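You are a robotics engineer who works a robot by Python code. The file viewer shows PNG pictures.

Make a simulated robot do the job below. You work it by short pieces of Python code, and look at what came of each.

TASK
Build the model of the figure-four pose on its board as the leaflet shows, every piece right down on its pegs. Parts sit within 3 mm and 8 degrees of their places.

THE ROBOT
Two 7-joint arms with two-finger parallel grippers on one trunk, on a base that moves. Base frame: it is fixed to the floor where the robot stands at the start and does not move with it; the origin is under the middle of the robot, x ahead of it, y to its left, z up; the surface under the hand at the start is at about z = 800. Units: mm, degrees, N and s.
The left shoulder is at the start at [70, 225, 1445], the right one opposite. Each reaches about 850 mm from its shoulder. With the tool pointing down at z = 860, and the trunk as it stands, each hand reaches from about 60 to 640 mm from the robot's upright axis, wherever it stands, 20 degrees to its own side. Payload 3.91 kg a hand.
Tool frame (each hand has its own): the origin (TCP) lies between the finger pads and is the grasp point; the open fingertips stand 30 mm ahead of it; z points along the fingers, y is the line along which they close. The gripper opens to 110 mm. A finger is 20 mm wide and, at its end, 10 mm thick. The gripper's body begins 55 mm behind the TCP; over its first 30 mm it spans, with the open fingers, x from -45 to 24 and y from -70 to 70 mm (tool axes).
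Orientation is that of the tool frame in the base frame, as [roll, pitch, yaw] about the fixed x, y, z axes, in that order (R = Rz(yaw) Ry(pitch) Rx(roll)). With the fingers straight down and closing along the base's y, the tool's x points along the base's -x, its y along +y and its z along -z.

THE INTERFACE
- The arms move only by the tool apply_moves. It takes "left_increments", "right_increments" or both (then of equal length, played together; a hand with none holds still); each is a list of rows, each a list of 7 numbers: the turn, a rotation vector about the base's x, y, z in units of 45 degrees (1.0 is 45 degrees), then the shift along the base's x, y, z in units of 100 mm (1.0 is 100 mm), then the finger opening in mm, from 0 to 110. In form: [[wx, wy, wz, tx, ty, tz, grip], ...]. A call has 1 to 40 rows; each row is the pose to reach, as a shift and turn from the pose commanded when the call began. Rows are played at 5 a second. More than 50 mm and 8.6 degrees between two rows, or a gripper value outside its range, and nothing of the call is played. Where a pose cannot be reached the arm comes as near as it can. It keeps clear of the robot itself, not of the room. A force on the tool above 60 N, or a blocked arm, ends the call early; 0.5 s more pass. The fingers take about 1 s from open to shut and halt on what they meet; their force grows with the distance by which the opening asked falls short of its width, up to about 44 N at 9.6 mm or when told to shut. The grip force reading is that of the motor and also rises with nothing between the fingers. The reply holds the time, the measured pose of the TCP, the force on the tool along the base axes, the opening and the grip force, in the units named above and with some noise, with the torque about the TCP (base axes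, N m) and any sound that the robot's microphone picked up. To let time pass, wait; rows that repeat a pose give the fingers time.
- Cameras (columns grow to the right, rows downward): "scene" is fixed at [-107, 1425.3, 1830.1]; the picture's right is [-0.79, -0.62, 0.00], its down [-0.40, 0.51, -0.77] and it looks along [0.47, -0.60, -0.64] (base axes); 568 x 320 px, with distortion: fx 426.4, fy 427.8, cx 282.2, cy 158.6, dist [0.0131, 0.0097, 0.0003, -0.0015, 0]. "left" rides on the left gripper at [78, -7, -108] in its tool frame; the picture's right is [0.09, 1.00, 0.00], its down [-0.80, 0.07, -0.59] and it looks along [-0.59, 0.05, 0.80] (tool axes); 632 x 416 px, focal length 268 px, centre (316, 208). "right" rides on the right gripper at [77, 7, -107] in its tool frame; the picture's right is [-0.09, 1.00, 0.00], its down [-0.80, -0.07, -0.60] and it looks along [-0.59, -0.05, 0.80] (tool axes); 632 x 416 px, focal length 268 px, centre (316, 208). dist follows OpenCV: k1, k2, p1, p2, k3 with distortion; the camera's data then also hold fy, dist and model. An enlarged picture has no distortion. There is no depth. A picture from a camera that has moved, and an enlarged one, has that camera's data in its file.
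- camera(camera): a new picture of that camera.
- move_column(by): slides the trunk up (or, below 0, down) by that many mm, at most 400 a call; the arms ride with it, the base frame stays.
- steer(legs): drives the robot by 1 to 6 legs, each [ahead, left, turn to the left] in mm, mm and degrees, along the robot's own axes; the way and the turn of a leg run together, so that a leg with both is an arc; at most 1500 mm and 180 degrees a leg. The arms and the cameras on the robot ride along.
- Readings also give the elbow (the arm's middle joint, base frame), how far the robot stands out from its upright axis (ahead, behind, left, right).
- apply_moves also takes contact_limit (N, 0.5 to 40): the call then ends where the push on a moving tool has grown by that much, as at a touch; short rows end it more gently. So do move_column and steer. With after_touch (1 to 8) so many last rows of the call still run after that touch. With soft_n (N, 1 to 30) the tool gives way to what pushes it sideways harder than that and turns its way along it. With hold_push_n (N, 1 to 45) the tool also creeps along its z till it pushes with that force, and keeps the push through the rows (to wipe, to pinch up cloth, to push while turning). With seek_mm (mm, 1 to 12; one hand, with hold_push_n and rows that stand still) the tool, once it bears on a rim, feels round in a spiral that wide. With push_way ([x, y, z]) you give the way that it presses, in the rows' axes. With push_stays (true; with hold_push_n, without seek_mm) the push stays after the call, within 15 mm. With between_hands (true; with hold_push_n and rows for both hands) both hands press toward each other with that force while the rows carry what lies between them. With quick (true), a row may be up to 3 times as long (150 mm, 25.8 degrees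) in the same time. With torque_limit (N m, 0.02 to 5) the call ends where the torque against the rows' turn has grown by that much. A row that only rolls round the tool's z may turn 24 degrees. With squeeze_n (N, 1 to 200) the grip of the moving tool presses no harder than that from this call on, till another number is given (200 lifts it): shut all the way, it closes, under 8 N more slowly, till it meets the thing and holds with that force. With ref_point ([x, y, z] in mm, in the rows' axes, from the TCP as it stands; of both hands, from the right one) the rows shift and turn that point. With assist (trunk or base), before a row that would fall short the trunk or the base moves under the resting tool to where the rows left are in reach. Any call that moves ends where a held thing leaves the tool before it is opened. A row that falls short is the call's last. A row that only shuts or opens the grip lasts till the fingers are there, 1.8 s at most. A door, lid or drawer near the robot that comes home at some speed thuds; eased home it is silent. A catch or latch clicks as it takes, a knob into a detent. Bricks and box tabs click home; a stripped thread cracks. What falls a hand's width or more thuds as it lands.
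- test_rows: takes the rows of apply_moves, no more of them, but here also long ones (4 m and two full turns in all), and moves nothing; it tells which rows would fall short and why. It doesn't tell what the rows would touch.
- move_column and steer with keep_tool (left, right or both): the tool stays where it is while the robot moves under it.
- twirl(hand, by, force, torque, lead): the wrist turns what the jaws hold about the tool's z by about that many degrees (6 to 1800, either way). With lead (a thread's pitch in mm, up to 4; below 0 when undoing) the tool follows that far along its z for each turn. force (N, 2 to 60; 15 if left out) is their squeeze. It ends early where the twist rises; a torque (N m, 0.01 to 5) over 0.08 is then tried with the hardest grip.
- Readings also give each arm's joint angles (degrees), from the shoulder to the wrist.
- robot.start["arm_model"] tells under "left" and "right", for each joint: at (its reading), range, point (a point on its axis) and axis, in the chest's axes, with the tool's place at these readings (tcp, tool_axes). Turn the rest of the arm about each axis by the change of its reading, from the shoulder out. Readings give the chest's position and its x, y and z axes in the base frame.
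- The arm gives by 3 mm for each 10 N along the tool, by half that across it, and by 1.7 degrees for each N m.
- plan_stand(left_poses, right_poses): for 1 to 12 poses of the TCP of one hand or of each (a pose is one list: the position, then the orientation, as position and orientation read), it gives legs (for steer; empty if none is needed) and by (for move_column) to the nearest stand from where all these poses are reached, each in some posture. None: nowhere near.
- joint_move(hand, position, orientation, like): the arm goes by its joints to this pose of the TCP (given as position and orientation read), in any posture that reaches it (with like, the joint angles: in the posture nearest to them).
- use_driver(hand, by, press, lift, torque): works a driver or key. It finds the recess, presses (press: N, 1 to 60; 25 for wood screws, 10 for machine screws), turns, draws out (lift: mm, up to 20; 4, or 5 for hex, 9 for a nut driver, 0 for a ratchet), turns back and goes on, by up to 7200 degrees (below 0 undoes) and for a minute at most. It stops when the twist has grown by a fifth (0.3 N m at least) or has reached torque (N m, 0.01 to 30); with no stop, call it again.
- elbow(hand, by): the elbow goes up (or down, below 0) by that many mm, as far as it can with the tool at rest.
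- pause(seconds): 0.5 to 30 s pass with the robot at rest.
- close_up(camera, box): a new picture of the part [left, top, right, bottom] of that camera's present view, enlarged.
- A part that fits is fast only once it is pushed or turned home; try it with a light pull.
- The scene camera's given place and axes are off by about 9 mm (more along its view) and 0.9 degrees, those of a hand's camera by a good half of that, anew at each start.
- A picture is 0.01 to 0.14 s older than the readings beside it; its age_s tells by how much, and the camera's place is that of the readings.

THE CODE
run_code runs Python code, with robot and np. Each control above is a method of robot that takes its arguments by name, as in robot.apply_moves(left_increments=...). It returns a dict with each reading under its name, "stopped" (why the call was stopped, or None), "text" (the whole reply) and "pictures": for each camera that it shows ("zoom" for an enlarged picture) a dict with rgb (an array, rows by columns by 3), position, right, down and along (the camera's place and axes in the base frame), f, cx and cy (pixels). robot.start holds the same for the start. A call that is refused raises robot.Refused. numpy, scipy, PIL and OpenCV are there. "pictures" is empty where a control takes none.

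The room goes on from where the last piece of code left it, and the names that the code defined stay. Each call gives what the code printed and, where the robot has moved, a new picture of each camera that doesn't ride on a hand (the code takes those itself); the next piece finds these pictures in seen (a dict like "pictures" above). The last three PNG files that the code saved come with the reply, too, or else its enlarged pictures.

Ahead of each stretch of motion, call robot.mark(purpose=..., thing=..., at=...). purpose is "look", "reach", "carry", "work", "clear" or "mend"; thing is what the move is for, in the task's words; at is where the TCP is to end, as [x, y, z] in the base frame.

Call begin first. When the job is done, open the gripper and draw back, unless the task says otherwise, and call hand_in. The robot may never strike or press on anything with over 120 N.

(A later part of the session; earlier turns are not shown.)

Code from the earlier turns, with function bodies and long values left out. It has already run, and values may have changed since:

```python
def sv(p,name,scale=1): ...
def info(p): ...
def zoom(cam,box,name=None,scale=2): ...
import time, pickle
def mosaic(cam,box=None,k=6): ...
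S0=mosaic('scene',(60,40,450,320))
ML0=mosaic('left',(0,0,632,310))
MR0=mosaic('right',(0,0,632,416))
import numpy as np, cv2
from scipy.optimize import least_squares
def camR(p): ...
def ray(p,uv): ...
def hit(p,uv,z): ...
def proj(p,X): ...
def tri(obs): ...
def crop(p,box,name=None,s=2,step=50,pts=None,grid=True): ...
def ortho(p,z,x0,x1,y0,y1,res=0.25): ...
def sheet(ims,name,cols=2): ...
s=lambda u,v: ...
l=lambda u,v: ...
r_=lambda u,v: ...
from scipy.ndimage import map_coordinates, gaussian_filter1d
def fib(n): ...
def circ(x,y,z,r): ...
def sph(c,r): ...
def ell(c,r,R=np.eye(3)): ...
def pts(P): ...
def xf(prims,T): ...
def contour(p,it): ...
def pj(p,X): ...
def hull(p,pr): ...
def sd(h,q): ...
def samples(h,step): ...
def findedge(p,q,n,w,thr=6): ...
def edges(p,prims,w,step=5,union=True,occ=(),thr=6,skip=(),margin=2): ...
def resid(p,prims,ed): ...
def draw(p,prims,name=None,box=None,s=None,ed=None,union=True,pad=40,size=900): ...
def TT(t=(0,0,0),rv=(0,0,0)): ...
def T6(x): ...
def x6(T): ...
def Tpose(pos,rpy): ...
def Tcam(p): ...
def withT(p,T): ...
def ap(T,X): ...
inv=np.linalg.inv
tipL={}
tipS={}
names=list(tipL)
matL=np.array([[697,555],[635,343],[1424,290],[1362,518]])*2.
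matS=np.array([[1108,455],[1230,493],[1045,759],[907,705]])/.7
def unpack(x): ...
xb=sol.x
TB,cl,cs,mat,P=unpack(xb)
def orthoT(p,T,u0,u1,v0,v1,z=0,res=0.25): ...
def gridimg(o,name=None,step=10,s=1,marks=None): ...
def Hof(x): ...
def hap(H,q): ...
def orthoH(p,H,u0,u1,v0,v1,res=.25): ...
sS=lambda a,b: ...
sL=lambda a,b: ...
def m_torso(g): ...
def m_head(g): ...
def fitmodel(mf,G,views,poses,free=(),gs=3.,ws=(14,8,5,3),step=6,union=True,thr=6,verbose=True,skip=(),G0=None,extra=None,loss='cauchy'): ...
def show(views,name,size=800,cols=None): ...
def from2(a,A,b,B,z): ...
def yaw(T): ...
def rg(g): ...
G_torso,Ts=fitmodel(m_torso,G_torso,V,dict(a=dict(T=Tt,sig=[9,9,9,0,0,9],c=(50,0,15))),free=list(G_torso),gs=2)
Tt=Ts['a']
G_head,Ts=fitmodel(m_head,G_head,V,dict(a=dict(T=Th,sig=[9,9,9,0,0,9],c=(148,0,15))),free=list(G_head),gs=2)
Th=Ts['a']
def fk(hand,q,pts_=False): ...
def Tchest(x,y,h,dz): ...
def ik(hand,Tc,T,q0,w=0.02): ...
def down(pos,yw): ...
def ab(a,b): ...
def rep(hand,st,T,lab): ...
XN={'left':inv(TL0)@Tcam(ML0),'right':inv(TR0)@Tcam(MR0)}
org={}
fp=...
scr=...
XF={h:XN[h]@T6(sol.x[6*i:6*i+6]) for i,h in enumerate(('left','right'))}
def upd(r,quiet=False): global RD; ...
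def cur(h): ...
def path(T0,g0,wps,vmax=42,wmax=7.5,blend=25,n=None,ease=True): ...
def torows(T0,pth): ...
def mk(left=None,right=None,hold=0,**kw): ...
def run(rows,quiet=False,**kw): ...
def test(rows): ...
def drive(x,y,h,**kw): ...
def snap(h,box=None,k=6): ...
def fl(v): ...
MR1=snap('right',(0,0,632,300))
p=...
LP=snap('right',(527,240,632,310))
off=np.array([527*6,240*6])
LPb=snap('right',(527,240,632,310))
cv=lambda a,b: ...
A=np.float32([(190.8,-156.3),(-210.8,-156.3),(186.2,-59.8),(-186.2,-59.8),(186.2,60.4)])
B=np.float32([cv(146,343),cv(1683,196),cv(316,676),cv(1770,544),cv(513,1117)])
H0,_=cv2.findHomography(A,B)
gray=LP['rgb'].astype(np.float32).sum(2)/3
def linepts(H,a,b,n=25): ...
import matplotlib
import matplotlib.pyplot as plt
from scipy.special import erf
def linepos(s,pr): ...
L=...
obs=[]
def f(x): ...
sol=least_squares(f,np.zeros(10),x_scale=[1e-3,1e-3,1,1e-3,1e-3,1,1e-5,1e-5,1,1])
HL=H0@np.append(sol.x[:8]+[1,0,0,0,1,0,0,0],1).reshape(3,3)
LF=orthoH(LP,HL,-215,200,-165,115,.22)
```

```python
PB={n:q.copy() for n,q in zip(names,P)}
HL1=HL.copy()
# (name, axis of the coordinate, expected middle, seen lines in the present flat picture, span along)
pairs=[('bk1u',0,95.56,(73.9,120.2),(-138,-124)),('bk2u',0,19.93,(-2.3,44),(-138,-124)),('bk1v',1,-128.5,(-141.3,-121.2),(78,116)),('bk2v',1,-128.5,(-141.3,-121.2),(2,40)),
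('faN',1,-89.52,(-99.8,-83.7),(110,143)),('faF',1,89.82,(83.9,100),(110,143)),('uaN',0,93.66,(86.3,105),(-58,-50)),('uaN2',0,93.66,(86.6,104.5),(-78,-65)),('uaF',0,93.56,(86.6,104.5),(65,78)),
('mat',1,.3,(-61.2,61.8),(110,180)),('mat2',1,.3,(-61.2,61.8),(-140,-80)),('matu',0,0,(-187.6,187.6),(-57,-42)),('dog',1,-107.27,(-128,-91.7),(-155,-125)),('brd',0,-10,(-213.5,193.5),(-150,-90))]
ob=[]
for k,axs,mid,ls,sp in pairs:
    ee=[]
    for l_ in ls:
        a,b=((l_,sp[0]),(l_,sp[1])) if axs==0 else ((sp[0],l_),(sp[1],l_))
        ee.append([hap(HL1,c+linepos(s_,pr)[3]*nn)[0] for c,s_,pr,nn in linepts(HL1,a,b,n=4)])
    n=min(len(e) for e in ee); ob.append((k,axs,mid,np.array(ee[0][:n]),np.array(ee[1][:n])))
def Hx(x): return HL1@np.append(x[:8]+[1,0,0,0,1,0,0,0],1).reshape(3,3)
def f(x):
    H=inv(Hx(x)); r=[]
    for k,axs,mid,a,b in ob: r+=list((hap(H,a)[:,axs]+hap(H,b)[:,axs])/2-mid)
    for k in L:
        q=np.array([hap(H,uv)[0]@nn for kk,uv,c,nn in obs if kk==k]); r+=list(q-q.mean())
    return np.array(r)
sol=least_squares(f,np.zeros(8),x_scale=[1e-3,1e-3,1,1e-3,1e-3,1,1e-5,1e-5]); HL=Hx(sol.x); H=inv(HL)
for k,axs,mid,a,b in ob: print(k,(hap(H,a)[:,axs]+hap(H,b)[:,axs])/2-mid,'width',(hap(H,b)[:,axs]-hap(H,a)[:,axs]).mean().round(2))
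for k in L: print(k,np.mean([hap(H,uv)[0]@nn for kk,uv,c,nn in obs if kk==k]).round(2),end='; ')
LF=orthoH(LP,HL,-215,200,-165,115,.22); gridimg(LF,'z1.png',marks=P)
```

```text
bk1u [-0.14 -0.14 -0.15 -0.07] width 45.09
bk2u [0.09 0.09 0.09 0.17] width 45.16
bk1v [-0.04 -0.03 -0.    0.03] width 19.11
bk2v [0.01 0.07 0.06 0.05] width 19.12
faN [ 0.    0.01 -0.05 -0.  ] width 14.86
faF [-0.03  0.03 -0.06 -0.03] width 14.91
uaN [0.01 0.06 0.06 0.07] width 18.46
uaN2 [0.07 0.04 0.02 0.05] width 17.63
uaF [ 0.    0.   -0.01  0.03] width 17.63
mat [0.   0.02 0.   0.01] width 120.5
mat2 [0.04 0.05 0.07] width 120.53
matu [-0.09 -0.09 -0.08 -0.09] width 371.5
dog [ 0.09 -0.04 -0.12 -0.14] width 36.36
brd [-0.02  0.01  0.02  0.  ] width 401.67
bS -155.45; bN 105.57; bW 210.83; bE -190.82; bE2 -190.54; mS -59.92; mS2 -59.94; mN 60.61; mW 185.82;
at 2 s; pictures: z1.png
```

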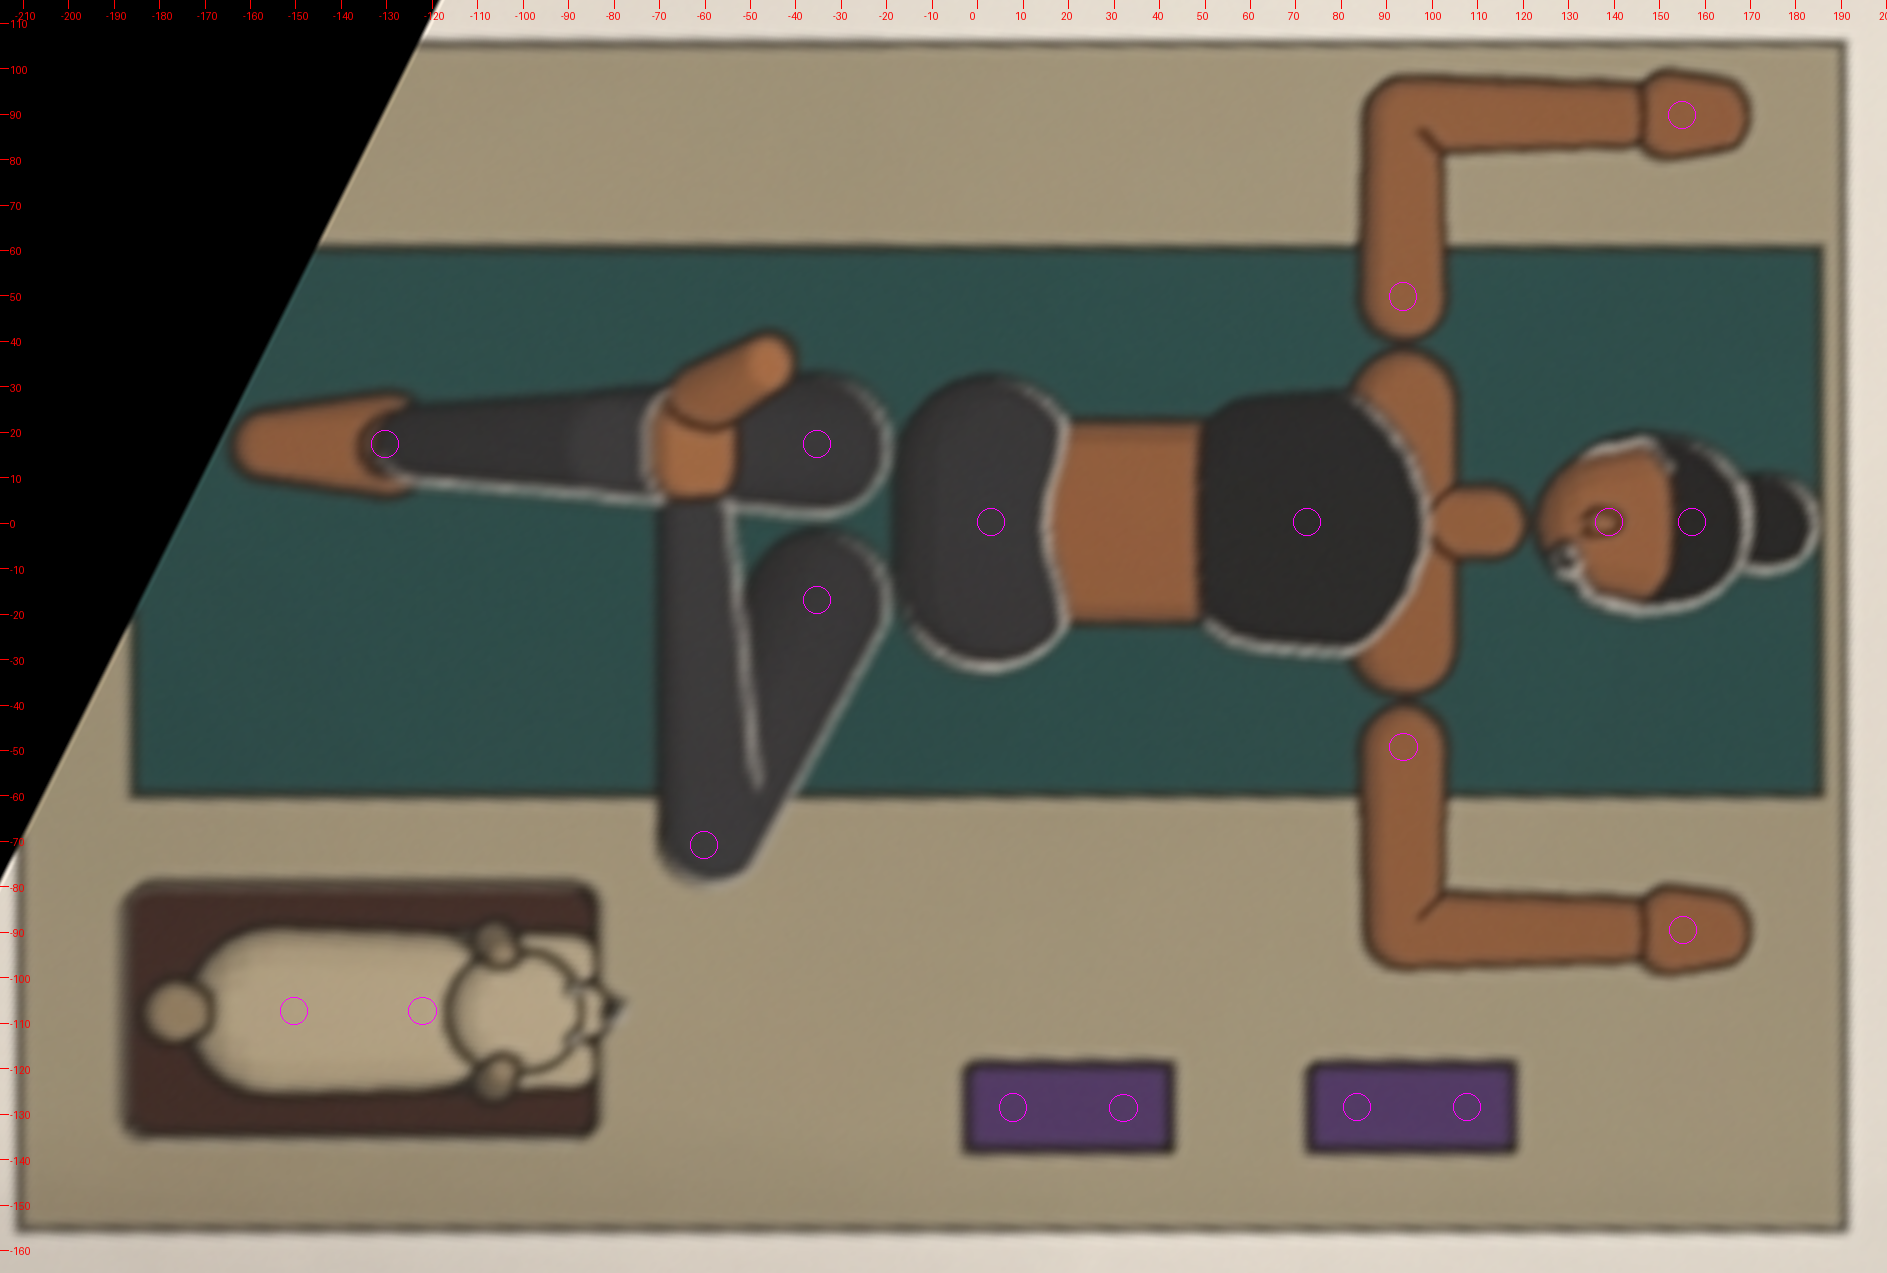

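```python
pickle.dump(dict(LP=LP,HL=HL,LF=LF,PB=PB,XF=XF,XN=XN,MR1=MR1),open('m1.pkl','wb'))
robot.mark(purpose='reach',thing='torso',at=[764,1030,830])
drive(183,832,8.7)
ML2=snap('left',(0,0,632,300)); MR2=snap('right',(0,0,632,416))
sv(ML2,'z1.png',.4); sv(MR2,'z2.png',.4)
for p in(ML2,MR2): print(x6(inv(p['tool'])@p['rep']))
```

```text
leg [245.52418924736338, 813.7410132487823, 8.6]
t 7.5 stopped: None | base [180.3, 836.8, 8.3] trunk [-940.0, 0.0]
  left [518.2, 1309.5, 1109.5] [-179.8, -0.1, -171.6] F [-0.2, -1.0, -0.6] M [0.0, 0.02, 0.01] w 109.7 0.1 q [-42 114  14 108 -56   8 122] el [ 276 1353 1526]
  right [683.3, 818.8, 1036.6] [-179.8, -0.1, -169.3] F [0.4, 0.0, 0.8] M [-0.03, 0.01, 0.02] w 98.0 0.1 q [  12   -7  -10   90  -21 -104   30] el [ 359  678 1159]
[  77.28   -8.31 -109.64  -29.5   -26.93   81.85]
[  75.65    7.98 -107.9   -27.43  -30.15   91.48]
at 8 s; pictures: scene, z1.png, z2.png
```

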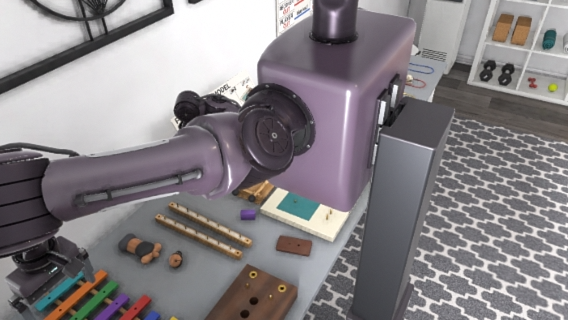

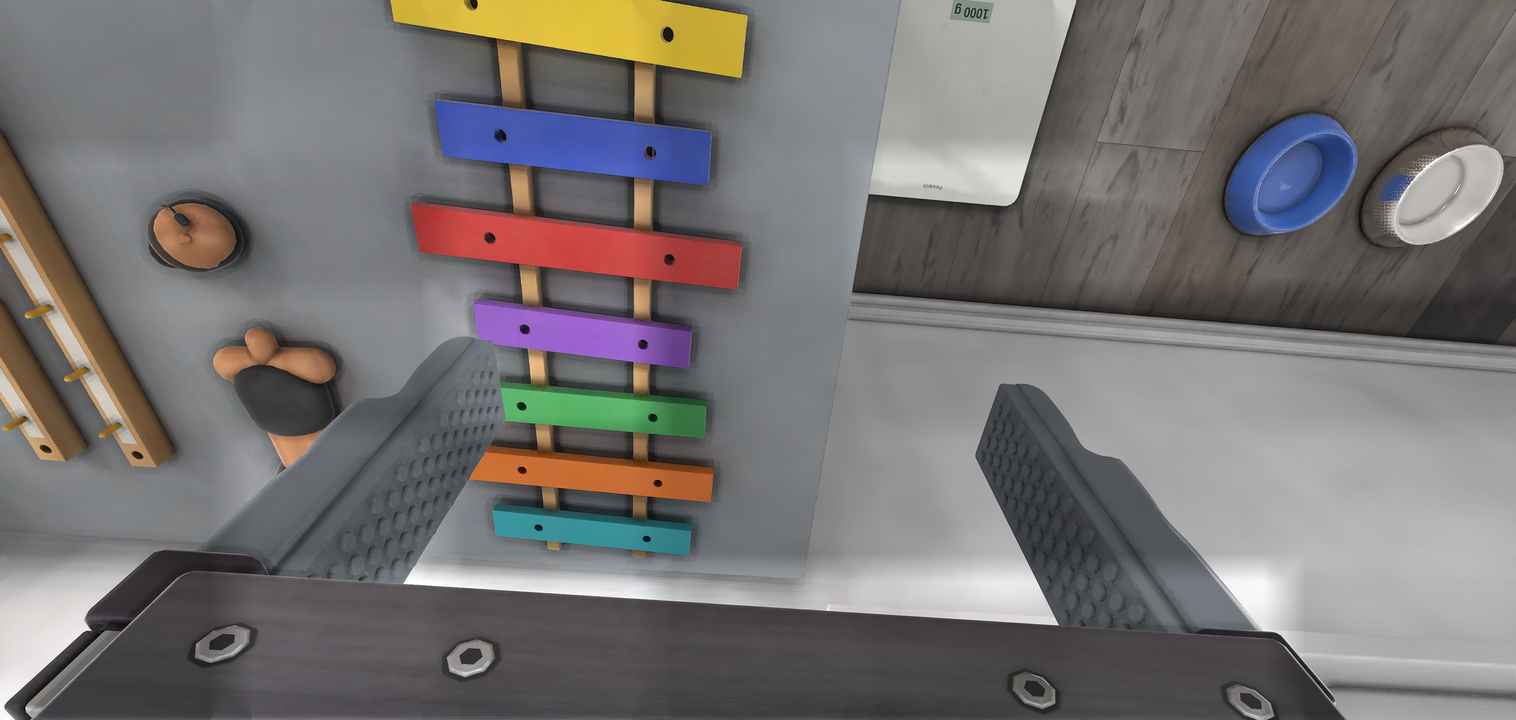

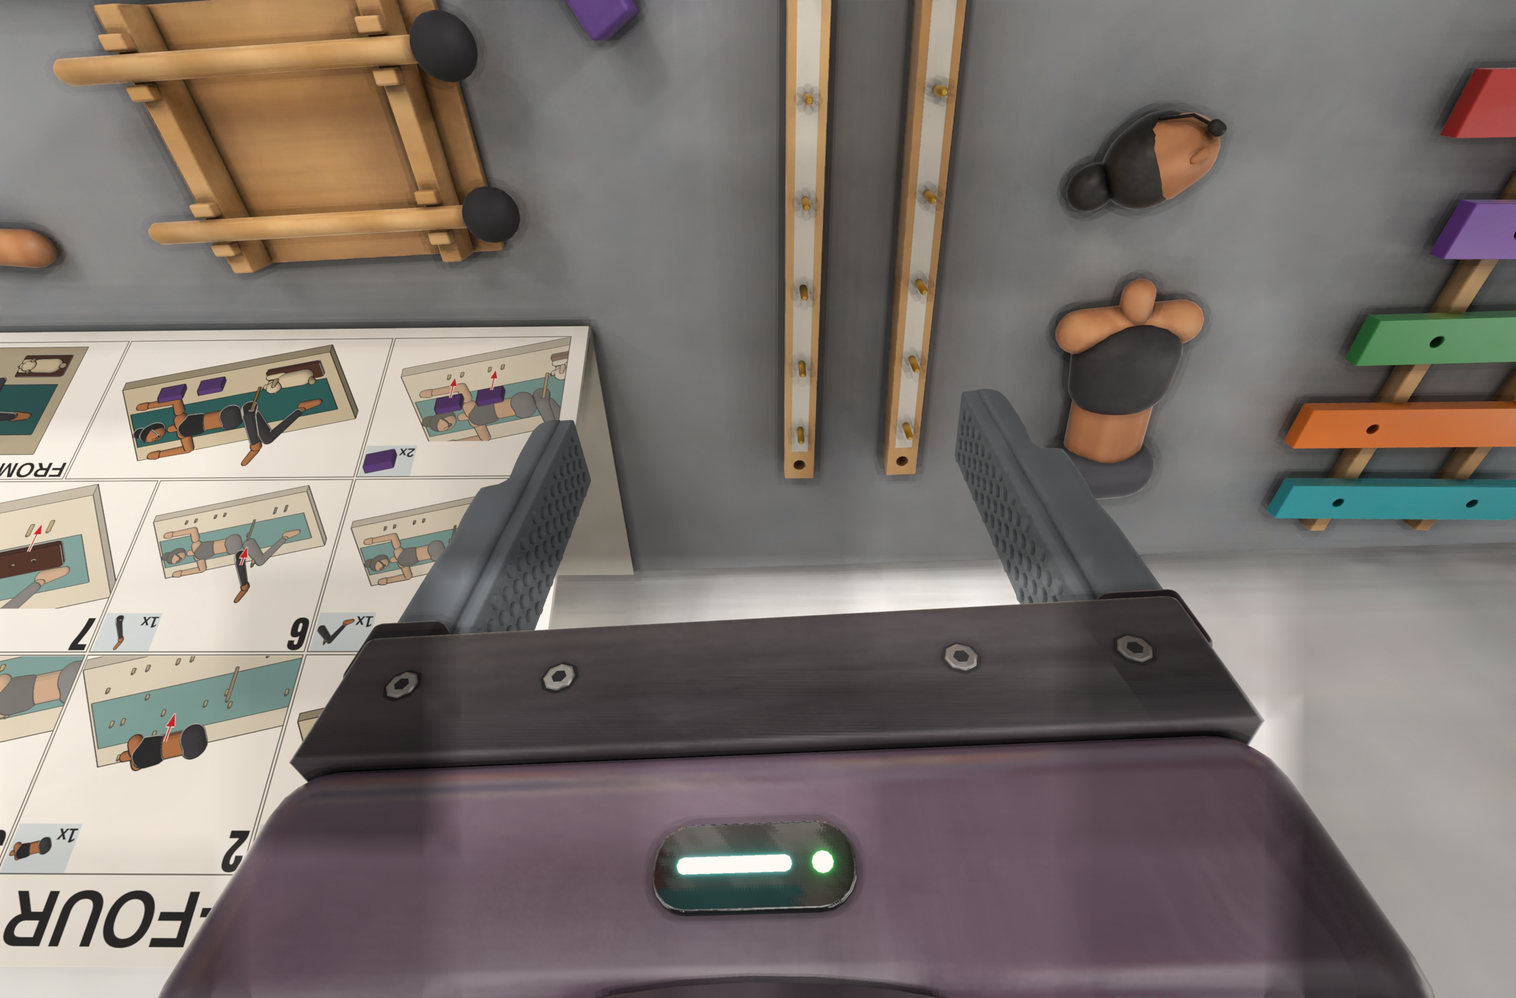

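```python
def blob(p,uv,r):
    u,v=int(uv[0]),int(uv[1]); x0,y0=max(0,u-r),max(0,v-r); a=p['rgb'][y0:v+r+1,x0:u+r+1].astype(float)
    ring=np.median(np.vstack([a[0],a[-1],a[:,0],a[:,-1]]),0); d=np.linalg.norm(a-ring,axis=2)
    m=(d>0.45*np.percentile(d[v-y0-3:v-y0+4,u-x0-3:u-x0+4],50)).astype(np.uint8); n,lab=cv2.connectedComponents(m); m=(lab==lab[v-y0,u-x0]).astype(np.uint8)
    c=max(cv2.findContours(m,cv2.RETR_EXTERNAL,cv2.CHAIN_APPROX_NONE)[0],key=len); M=cv2.moments(cv2.convexHull(c))
    return np.array([M['m10']/M['m00']+x0,M['m01']/M['m00']+y0])
VW=dict(S0=S0,ML0=ML0,ML2=ML2,MR0=MR0,MR1=MR1,MR2=MR2); SC=dict(S0=.7,ML0=.5,ML2=.4,MR2=.4,MR0=.45,MR1=.45)
holes=dict(r1f=dict(S0=(471,689),ML2=(46,449),MR2=(799,464)),r2f=dict(S0=(417,739),ML2=(137,454),MR2=(902,461)),r1n=dict(S0=(787,841),ML0=(1645,510)),r2n=dict(S0=(746,892),ML0=(1744,504)),
teal=dict(S0=(77,983),ML0=(1877,873),ML2=(538,527),MR2=(1338,502)),orange=dict(S0=(140,1010),ML2=(522,470),MR2=(1372,429)),green=dict(S0=(190,1052),ML2=(521,406),MR2=(1437,342)),purple=dict(S0=(242,1101),ML2=(525,329)),red=dict(S0=(320,1123),ML2=(490,238)),teal2=dict(ML2=(647,538),MR2=(1471,503)),green2=dict(S0=(74,1162),ML2=(653,417)),bh2=dict(S0=(1002,860),ML0=(1620,239)))
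OB=[];ims=[]
for n,d in holes.items():
    for v,uv in d.items():
        q=blob(VW[v],np.array(uv)/SC[v],11 if v=='S0' else 24); OB.append((n,v,q,.5 if v=='S0' else .8)); r=15 if v=='S0' else 30
        ims.append(crop(VW[v],(q[0]-r,q[1]-r,q[0]+r,q[1]+r),s=60/r,pts=q,grid=False))
sheet(ims,'z1.png',10)
cor=dict(st1=dict(S0=(1350,399),ML0=(176,277),MR0=(1214,133),MR1=(1212,171)),st2=dict(S0=(1251,470),ML0=(534,342),MR0=(1614,148),MR1=(1578,202)),handF=dict(MR1=(1697,483)),lfc=dict(S0=(654,650),MR2=(588,327)),lfd=dict(S0=(923,399),MR0=(1498,683),MR1=(1460,697)))
ims=[]
for n,d in cor.items():
    for v,uv in d.items():
        q=np.array(uv)/SC[v]; r=20 if v=='S0' else 40; ims.append(crop(VW[v],(q[0]-r,q[1]-r,q[0]+r,q[1]+r),s=160/r,pts=q,step=10))
sheet(ims,'z2.png',5)
```

```text
at 8 s; pictures: z1.png, z2.png
```

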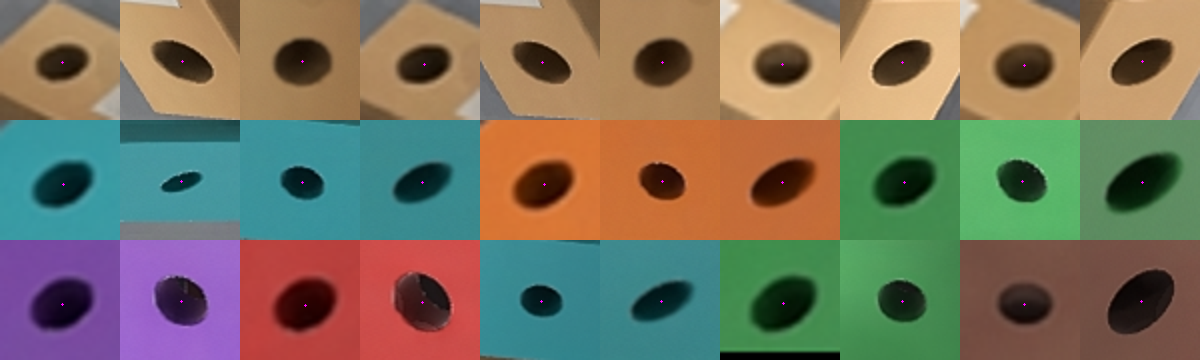

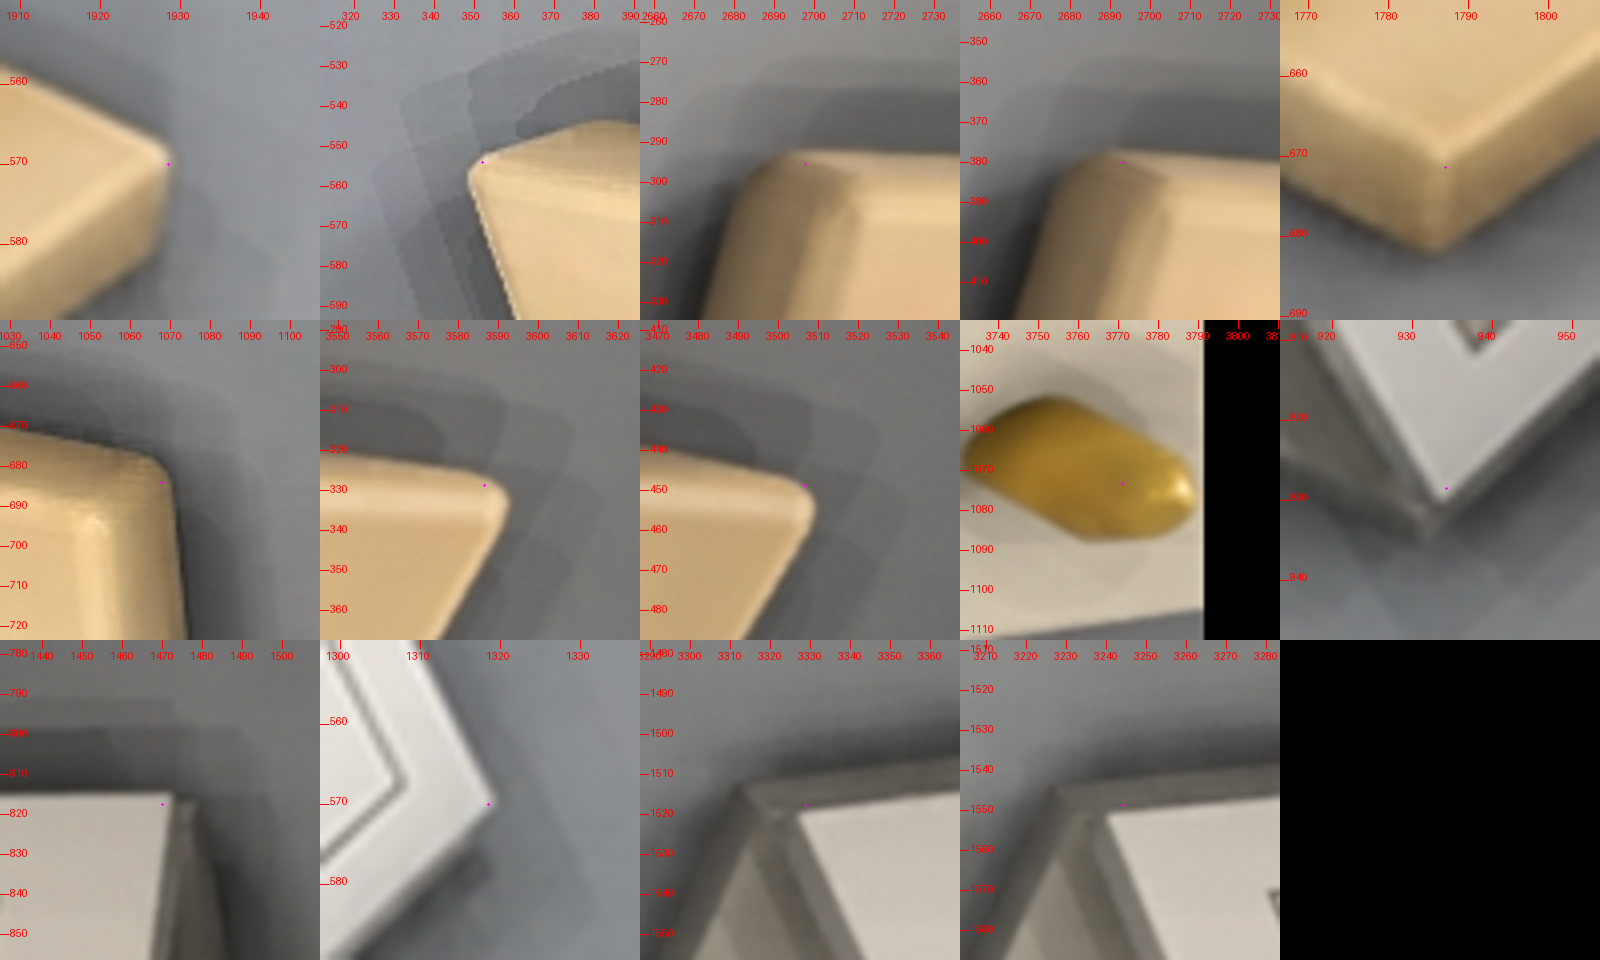

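```python
OB+=[('lfc','S0',np.array([934.3,930.7]),.7),('lfc','MR2',np.array([1472.7,814.8]),1),('lfd','S0',np.array([1319.5,570.2]),.7),('lfd','MR0',np.array([3326.5,1520]),1),('lfd','MR1',np.array([3240,1551.]),1)]
for n,d in dict(st1=dict(S0=(1929,569),ML0=(349,557),MR0=(2707,303),MR1=(2700,389)),st2=dict(S0=(1787,669.5),ML0=(1054,692),MR0=(3593,333),MR1=(3510,454))).items():
    for v,uv in d.items(): OB.append((n,v,np.array(uv,float),1.5 if v=='S0' else 4))
for n in names: OB+=[('B'+n,'ML0',tipL[n],.7),('B'+n,'S0',tipS[n],.5)]
OB.append(('BhandF','MR1',np.array([3785,1076.]),2))
MATC=np.array([[186.0,60.5,0],[186.0,-59.9,0],[-186.0,-59.9,0],[-186.0,60.5,0]])
BP={'B'+n:PB[n] for n in names}
for i in range(4): BP['Bm%d'%i]=MATC[i]; OB+=[('Bm%d'%i,'ML0',matL[i],2),('Bm%d'%i,'S0',matS[i],1)]
XN0={}
for h,vs in(('left',[ML0,ML2]),('right',[MR0,MR1,MR2])):
    T=inv(vs[0]['tool'])@vs[0]['rep']; T=T@T6(np.mean([x6(inv(T)@inv(p['tool'])@p['rep']) for p in vs],0)); T[:3,3]={'left':(77.6,-7.3,-108.3),'right':(76.6,7.2,-107.2)}[h]; XN0[h]=T
def fingres(XL,XR,gp):
    r=[];hw,sx,sz,y1,y2=gp
    for h,p,w,X in(('left',ML0,109.7,XL),('right',MR0,109.9,XR)):
        pc=withT(p,X)
        for sgn in(-1,1):
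            q=np.array(fp[h,sgn])/2+org[h,sgn]
            r+=list((pj(pc,np.array([[hw,sgn*w/2,30],[-hw,sgn*w/2,30]]))-q[:2]).ravel()/np.array([2,2,4,4]))
            for k,xx in((2,hw),(3,-hw)):
                a,b=pj(pc,np.array([[xx,sgn*w/2,30],[xx,sgn*w/2,-10]])); d=(b-a)/np.linalg.norm(b-a); r.append((d[0]*(q[k]-a)[1]-d[1]*(q[k]-a)[0])/4)
        r+=list((pj(pc,np.array([[sx,y,sz] for y in(-y2,-y1,y1,y2)]))-scr[h]).ravel()/3)
    return np.array(r)
def BA(OB,VW,fw=1.,sp=.4,sr=.04):
    hv=[v for v in VW if v!='S0']; pn=sorted({o[0] for o in OB if o[0] not in BP})
    ini=[tri([(withT(VW[v],Tcam(cs) if v=='S0' else VW[v]['rep']@inv(XN0[VW[v]['hand']])@XF[VW[v]['hand']]),uv) for m,v,uv,_ in OB if m==n])[0] for n in pn]
    def un(x):
        dX={'left':T6(x[0:6]),'right':T6(x[6:12])}; C={'S0':withT(S0,Tcam(S0)@T6(x[12:18]))}; TB=TT(x[18:21],[0,0,x[21]]); sc=1+x[22]/100
        for i,v in enumerate(hv): C[v]=withT(VW[v],VW[v]['rep']@dX[VW[v]['hand']]@T6(x[28+6*i:34+6*i]))
        X=dict(zip(pn,x[28+6*len(hv):].reshape(-1,3))); X.update({n:ap(TB,q*sc) for n,q in BP.items()})
        return dX,C,TB,sc,X
    def f(x):
        dX,C,TB,sc,X=un(x)
        r=np.concatenate([(pj(C[v],X[n])-uv)/s_ for n,v,uv,s_ in OB])
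        return np.r_[r,fw*fingres(XN0['left']@dX['left'],XN0['right']@dX['right'],x[23:28]),x[:18]/np.tile([5,5,12,.6,.6,.6],3)/np.repeat([1,1,2],6),(x[28:28+6*len(hv)].reshape(-1,6)/[sp,sp,sp,sr,sr,sr]).ravel()]
    x0=np.r_[x6(inv(XN0['left'])@XF['left']),x6(inv(XN0['right'])@XF['right']),xb[10:16],xb[:4],0,9.6,23.3,-63.6,24.3,44.4,np.zeros(6*len(hv)),np.ravel(ini)]
    sol=least_squares(f,x0,loss='soft_l1'); x=sol.x; sdv=np.sqrt(np.diag(inv(sol.jac.T@sol.jac)))
    print('dXL',x[:6],sdv[:6]);print('dXR',x[6:12],sdv[6:12]);print('scene',x[12:18],sdv[12:18]);print('board',x[18:23],sdv[18:23])
    for i,v in enumerate(hv): print(v,x[28+6*i:34+6*i])
    r=sol.fun[:2*len(OB)].reshape(-1,2); print('rms',r.std(),[(OB[i][:2],r[i].round(1)) for i in np.where(np.abs(r).max(1)>2.5)[0]],'fing',sol.fun[2*len(OB):2*len(OB)+40].std())
    return un(x)
dX,C,TB,sc,XP=BA(OB,VW)
print({n:q.round(1) for n,q in XP.items() if n not in BP})
_=BA(OB,VW,fw=.01)
```

```text
dXL [ 2.03  2.   13.31 -0.18  0.25 -0.04] [0.11 0.2  0.23 0.07 0.04 0.04]
dXR [ -1.85  -2.96 -11.05   0.25  -0.34  -0.35] [0.2  0.31 0.31 0.11 0.08 0.05]
scene [ 4.27 14.18 12.42  1.6  -0.46  0.09] [1.66 1.58 1.   0.06 0.06 0.05]
board [497.27 467.29 821.51 -80.99  -0.71] [0.48 0.43 0.56 0.04 0.1 ]
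ML0 [ 0.13 -0.22 -0.26  0.02 -0.    0.01]
ML2 [-0.21  0.16  0.14 -0.01 -0.01 -0.03]
MR0 [ 0.11  0.04 -0.26 -0.    0.02  0.01]
MR1 [-0.26  0.16  0.72 -0.01 -0.09  0.01]
MR2 [ 0.18 -0.14 -0.06  0.01  0.02 -0.01]
rms 0.4642633995552834 [(('BhandF', 'MR1'), array([-0.3,  3. ]))] fing 0.7378381513954654
{'bh2': array([383.3, 729.4, 807.2]), 'green': array([ 697.5, 1185.9,  814.7]), 'green2': array([ 684.1, 1275.3,  816.2]), 'lfc': array([742.9, 723.7, 800.9]), 'lfd': array([792. , 306.9, 801.5]), 'orange': array([ 752. , 1187.3,  814.5]), 'purple': array([ 639.9, 1186.8,  815.7]), 'r1f': array([813.4, 853.2, 815.7]), 'r1n': array([511.5, 816.7, 816.5]), 'r2f': array([803.7, 915.9, 815.7]), 'r2n': array([503.2, 868.8, 816.6]), 'red': array([ 587.5, 1165.6,  816.2]), 'st1': array([460.5,  59.2, 808.6]), 'st2': array([478.6, 216.9, 808.3]), 'teal': array([ 805.1, 1201.2,  814.2]), 'teal2': array([ 796.8, 1286.1,  814. ])}
dXL [ 1.17  4.11  8.11 -0.17  0.22 -0.05] [2.81 4.   9.53 0.07 0.06 0.06]
dXR [ -1.61  -1.78 -16.15   0.12  -0.46  -0.33] [3.05 4.03 9.72 0.27 0.29 0.08]
scene [ 5.59 10.24  9.39  1.61 -0.44  0.1 ] [5.18 5.63 6.77 0.06 0.08 0.05]
board [496.1  466.16 826.88 -81.    -0.71] [6.23 2.91 8.64 0.06 0.15]
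ML0 [ 0.12 -0.13 -0.16  0.01  0.    0.02]
ML2 [-0.12  0.16  0.16 -0.01 -0.   -0.02]
MR0 [ 0.12  0.04 -0.31 -0.01  0.03  0.01]
MR1 [-0.24  0.13  0.65 -0.   -0.08  0.01]
MR2 [ 0.09 -0.2  -0.11  0.01  0.01 -0.02]
rms 0.47367892031565484 [(('BhandF', 'MR1'), array([-0.2,  3.2]))] fing 0.05403963932246961
at 8 s; pictures: none, as the robot has not moved
```

```python
SCALE=sc
PB={n:q*SCALE for n,q in PB.items()}; MATC=MATC*SCALE; BP={n:q*SCALE for n,q in BP.items()}
VOFF=0.3*SCALE   # put the figure's centre line at v=0
for d in(PB,BP):
    for n in d: d[n]=d[n]-[0,VOFF,0]
MATC=MATC-[0,VOFF,0]; TB=TB@TT((0,VOFF,0))
HL=HL@np.array([[1/SCALE,0,0],[0,1/SCALE,VOFF/SCALE],[0,0,1]])
LF=orthoH(LP,HL,-215,200,-165,115,.22); P=np.array(list(PB.values()))
print({n:q.round(2) for n,q in PB.items()})
cs=C['S0']
def fingers(T,w):
    pr=[]
    for s_ in(1,-1):
        pr.append([pts([[x,s_*(w/2+y),z] for x in(-10.3,10.3) for y in(-.5,11) for z in(30.5,-56)])])
        pr.append([pts([[x,s_*(w/2+y),z] for x in(-10.3,10.3) for y in(-.5,17) for z in(3,-56)])])
    pr.append([pts([[x,y,z] for x in(-45,24.5) for y in(-72,72) for z in(-54,-85)])])
    return xf(pr,T)
def handview(p,**kw):
    h=p['hand']; c=withT(p,p['rep']@dX[h]); return dict(p=c,occ=fingers(p['rep']@inv(XN0[h]),p['w']),**kw)
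def vw(k,**kw):
    v=handview(VW[k],**kw); v['p']=C[k]; return v
def re(T,old,new):  # carry a pose from the old scene calibration to the new
    c=ap(T,(90,0,15)); X=hit(new,pj(old,c),815); T=T.copy(); T[:2,3]+=X[:2]-c[:2]; T[2,3]=800; return T
cs_old=unpack(xb)[2]
Tt=re(Tt,cs_old,cs); Th=re(Th,cs_old,cs)
t=time.time()
G_torso['su']=92.95
V=[dict(p=cs,pose='a',sig=.5,w=.5,step=4),vw('ML0',pose='a'),vw('ML2',pose='a',step=8),vw('MR2',pose='a',step=8)]
G_torso,Ts=fitmodel(m_torso,G_torso,V,dict(a=dict(T=Tt,sig=[9,9,9,0,0,9],c=(50,0,15))),free=[k for k in G_torso if k not in('su',)],gs=2)
Tt=Ts['a']; print(rg(G_torso),x6(Tt),time.time()-t)
V.append(dict(p=LF,prims=m_torso(G_torso),ed=None)); show(V,'z1.png',600)
G_head.update(fu=143.5,fz=20,fa=21.5,fb=18,fc=19.5,hu=147,hz=18,ha=21,hb=19,hc=19,bu=172.5,mu=129.4,nu=135.5,nz=37.5,nr=2.2)
_mh=m_head
def m_head(g): return [[ell([g['fu'],0,g['fz']],[g['fa'],g['fb'],g['fc']])],[ell([g['hu'],0,g['hz']],[g['ha'],g['hb'],g['hc']])],[sph([g['bu'],0,g['bz']],g['br'])],[ell([g['mu'],g['mv'],g['mz']],[g['ma'],g['mb'],g['ma']])],[sph([g['nu'],0,g['nz']],g['nr'])]]
V=[dict(p=cs,pose='a',sig=.5,w=.5,step=3),vw('ML0',pose='a',step=4),vw('ML2',pose='a',step=4),vw('MR2',pose='a',step=4)]
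G_head,Ts=fitmodel(m_head,G_head,V,dict(a=dict(T=Th,sig=[9,9,9,0,0,9],c=(148,0,15))),free=list(G_head),gs=2)
Th=Ts['a']; print(rg(G_head),x6(Th),time.time()-t)
V.append(dict(p=LF,prims=m_head(G_head),ed=None)); show(V,'z2.png',600)
```

```text
{'bk1a': array([ 106.91, -127.86,   10.96]), 'bk1b': array([  82.87, -127.88,   10.96]), 'bk2a': array([  31.84, -127.96,   10.96]), 'bk2b': array([   7.73, -127.9 ,   10.96]), 'dg1': array([-121.31, -106.83,   21.24]), 'dg2': array([-149.3 , -106.78,   21.24]), 'handN': array([154.04, -89.18,   8.7 ]), 'shN': array([ 92.99, -49.12,   8.7 ]), 'hd1': array([155.94,   0.  ,  10.96]), 'hd2': array([137.9 ,   0.05,  10.96]), 't1': array([71.85, -0.  , 10.96]), 't2': array([ 2.88,  0.04, 10.96]), 'hipN': array([-35.18, -17.02,  10.96]), 'hipF': array([-35.09,  16.97,  10.96]), 'foot': array([-129.52,   17.  ,   10.96]), 'shF': array([92.9 , 49.23,  8.7 ]), 'handF': array([153.83,  88.89,   8.7 ]), 'rodt': array([-59.86, -70.59,  70.16])}
  n 165 med|r| 0.18 mean -0.13 >2px 0.00
  n 59 med|r| 0.58 mean -0.40 >2px 0.00
  n 89 med|r| 0.39 mean 0.29 >2px 0.02
  n 166 med|r| 0.19 mean 0.07 >2px 0.00
  sd [0.04 0.02 0.81 0.03]
{'pu': 1.97, 'pv': 11.36, 'pz': 14.28, 'pa': 19.3, 'pb': 20.05, 'pc': 20.2, 'wv': 9.56, 'wz': 13.6, 'wb': 12.5, 'wc': 13.5, 'c1u': 61.0, 'c1v': 9.75, 'c1z': 14.82, 'c1a': 16.92, 'c1b': 16.9, 'c1c': 16.89, 'c2u': 77.92, 'c2v': 10.08, 'c2z': 14.89, 'c2a': 19.19, 'c2b': 17.87, 'c2c': 18.27, 'su': 92.95, 'sv': 25.99, 'sz': 11.97, 'sr': 11.97, 'nu': 111.92, 'nz': 15.11, 'nr': 8.04} [ 800.4  1041.31  795.12   -0.     -0.   -167.77] 21.017945051193237
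  n 57 med|r| 0.52 mean -0.50 >2px 0.04
  n 96 med|r| 0.73 mean 0.21 >2px 0.06
  n 101 med|r| 0.51 mean -0.09 >2px 0.05
  n 127 med|r| 0.56 mean 0.09 >2px 0.09
  sd [1.05 0.04 1.09 0.12]
{'fu': 142.82, 'fz': 20.32, 'fa': 20.54, 'fb': 17.3, 'fc': 19.99, 'hu': 145.85, 'hz': 17.55, 'ha': 25.37, 'hb': 18.65, 'hc': 21.3, 'bu': 174.27, 'bz': 10.57, 'br': 10.38, 'mu': 129.58, 'mv': -5.6, 'mz': 36.83, 'ma': 3.08, 'mb': 3.42, 'nu': 135.5, 'nz': 37.5, 'nr': 2.2} [ 540.37 1113.76  794.8     0.      0.    -53.37] 29.888550281524658
at 8 s; pictures: z1.png, z2.png
```

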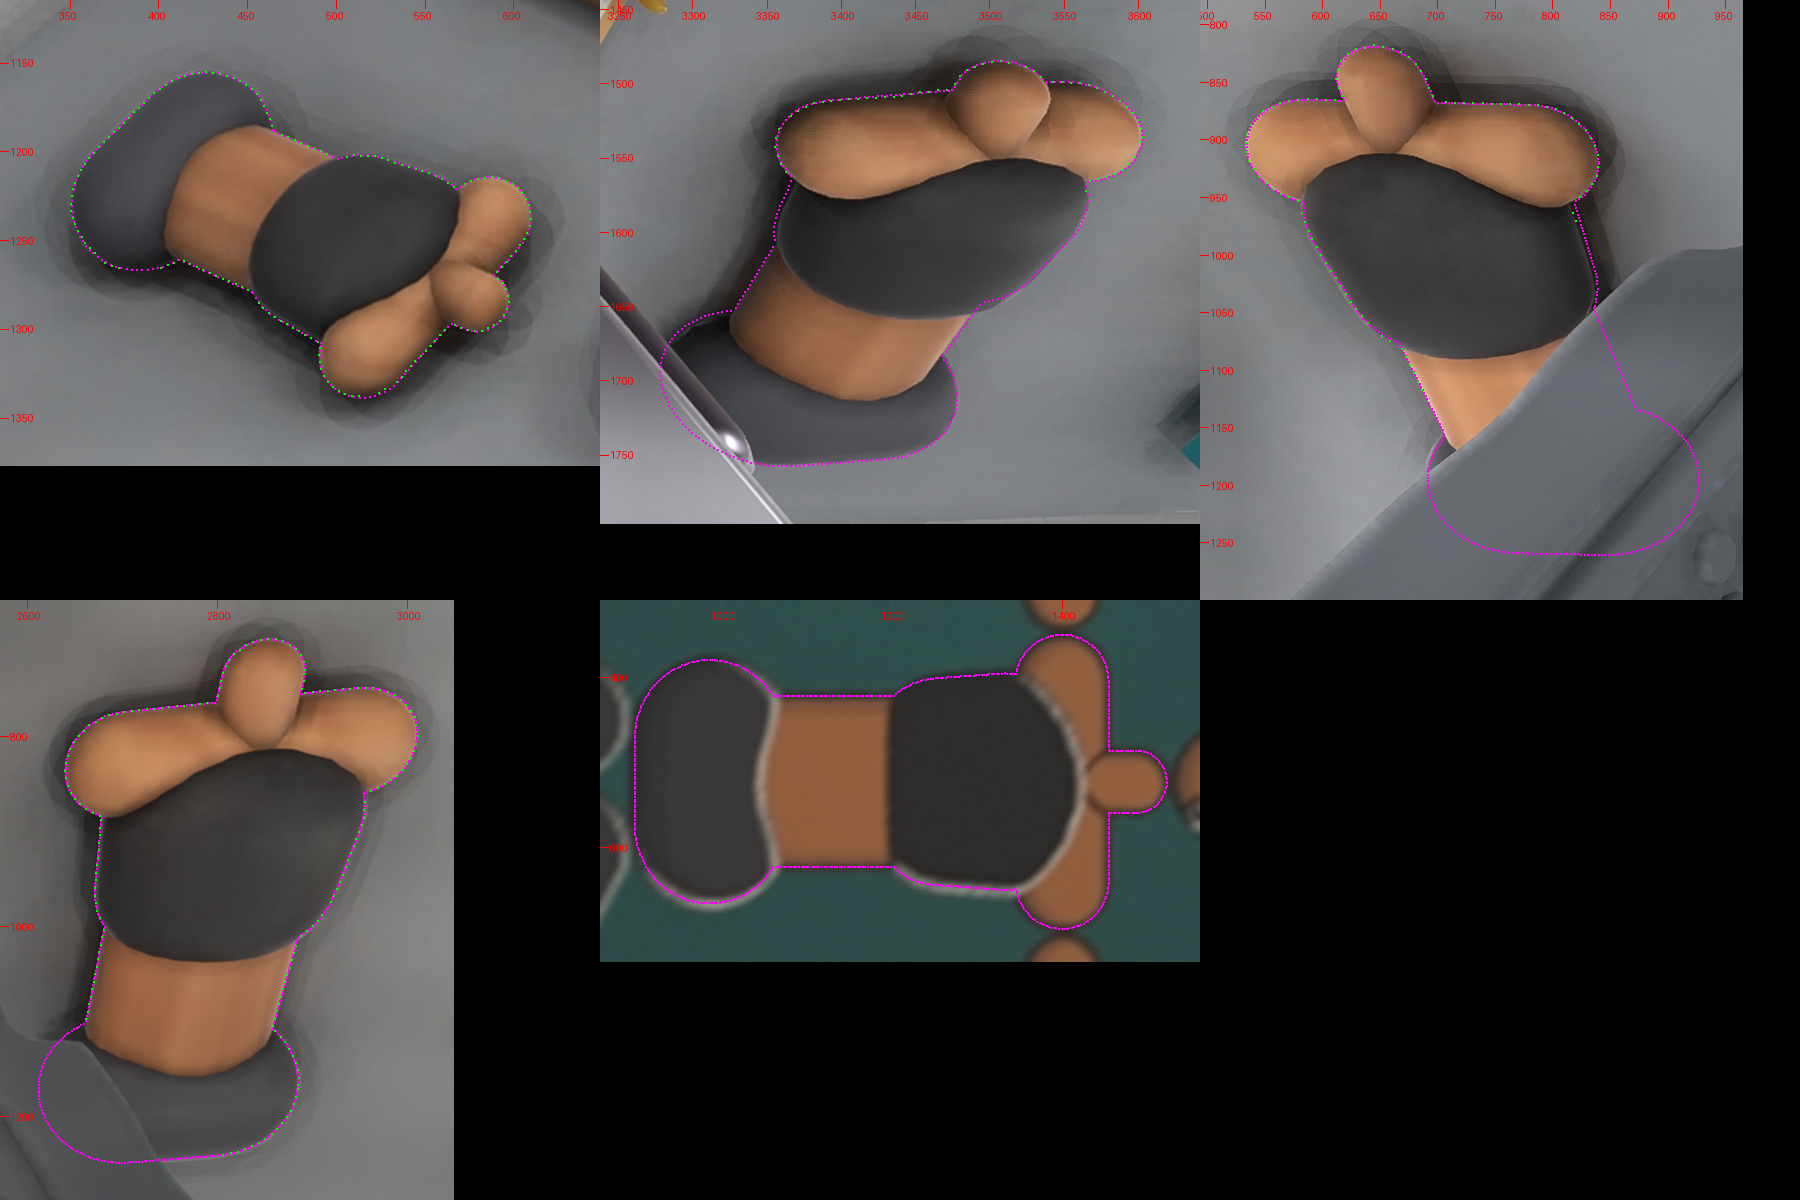

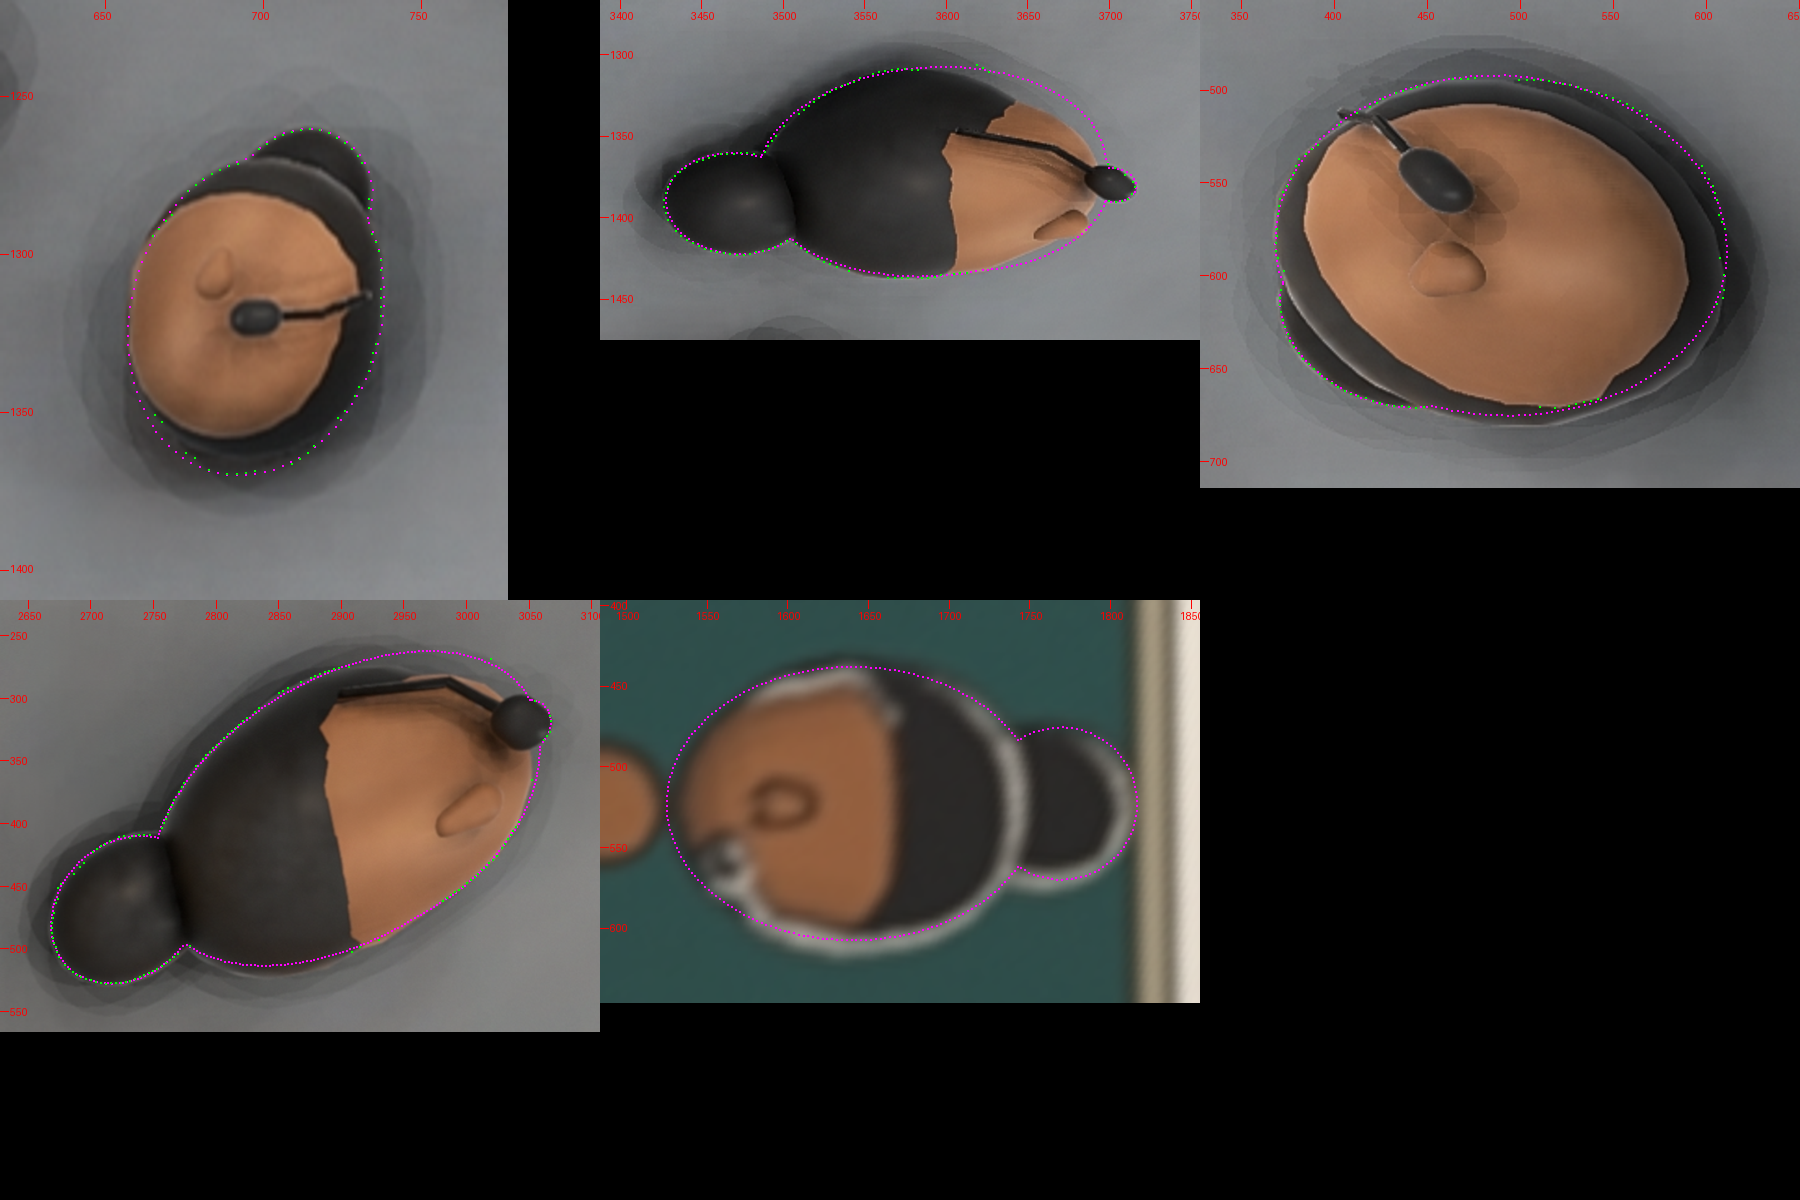

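```python
ims=[]
for k,v in zip(('S0','ML0','ML2','MR2'),V[:4]):
    c=pj(C[k],ap(Th,(150,0,18))); r={'S0':65,'ML0':170,'ML2':150,'MR2':250}[k]
    q=dict(C[k]); q['rgb']=(255*(np.clip(q['rgb']/200.,0,1))**.6).astype(np.uint8)
    ims.append(crop(q,(c[0]-r,c[1]-r*.8,c[0]+r,c[1]+r*.8),s=450/r,step=20))
sheet(ims,'z1.png',2)
o=orthoH(LP,HL,105,195,-30,30,.07); gridimg(o,'z2.png',step=5,marks=P)
```

```text
at 8 s; pictures: z1.png, z2.png
```

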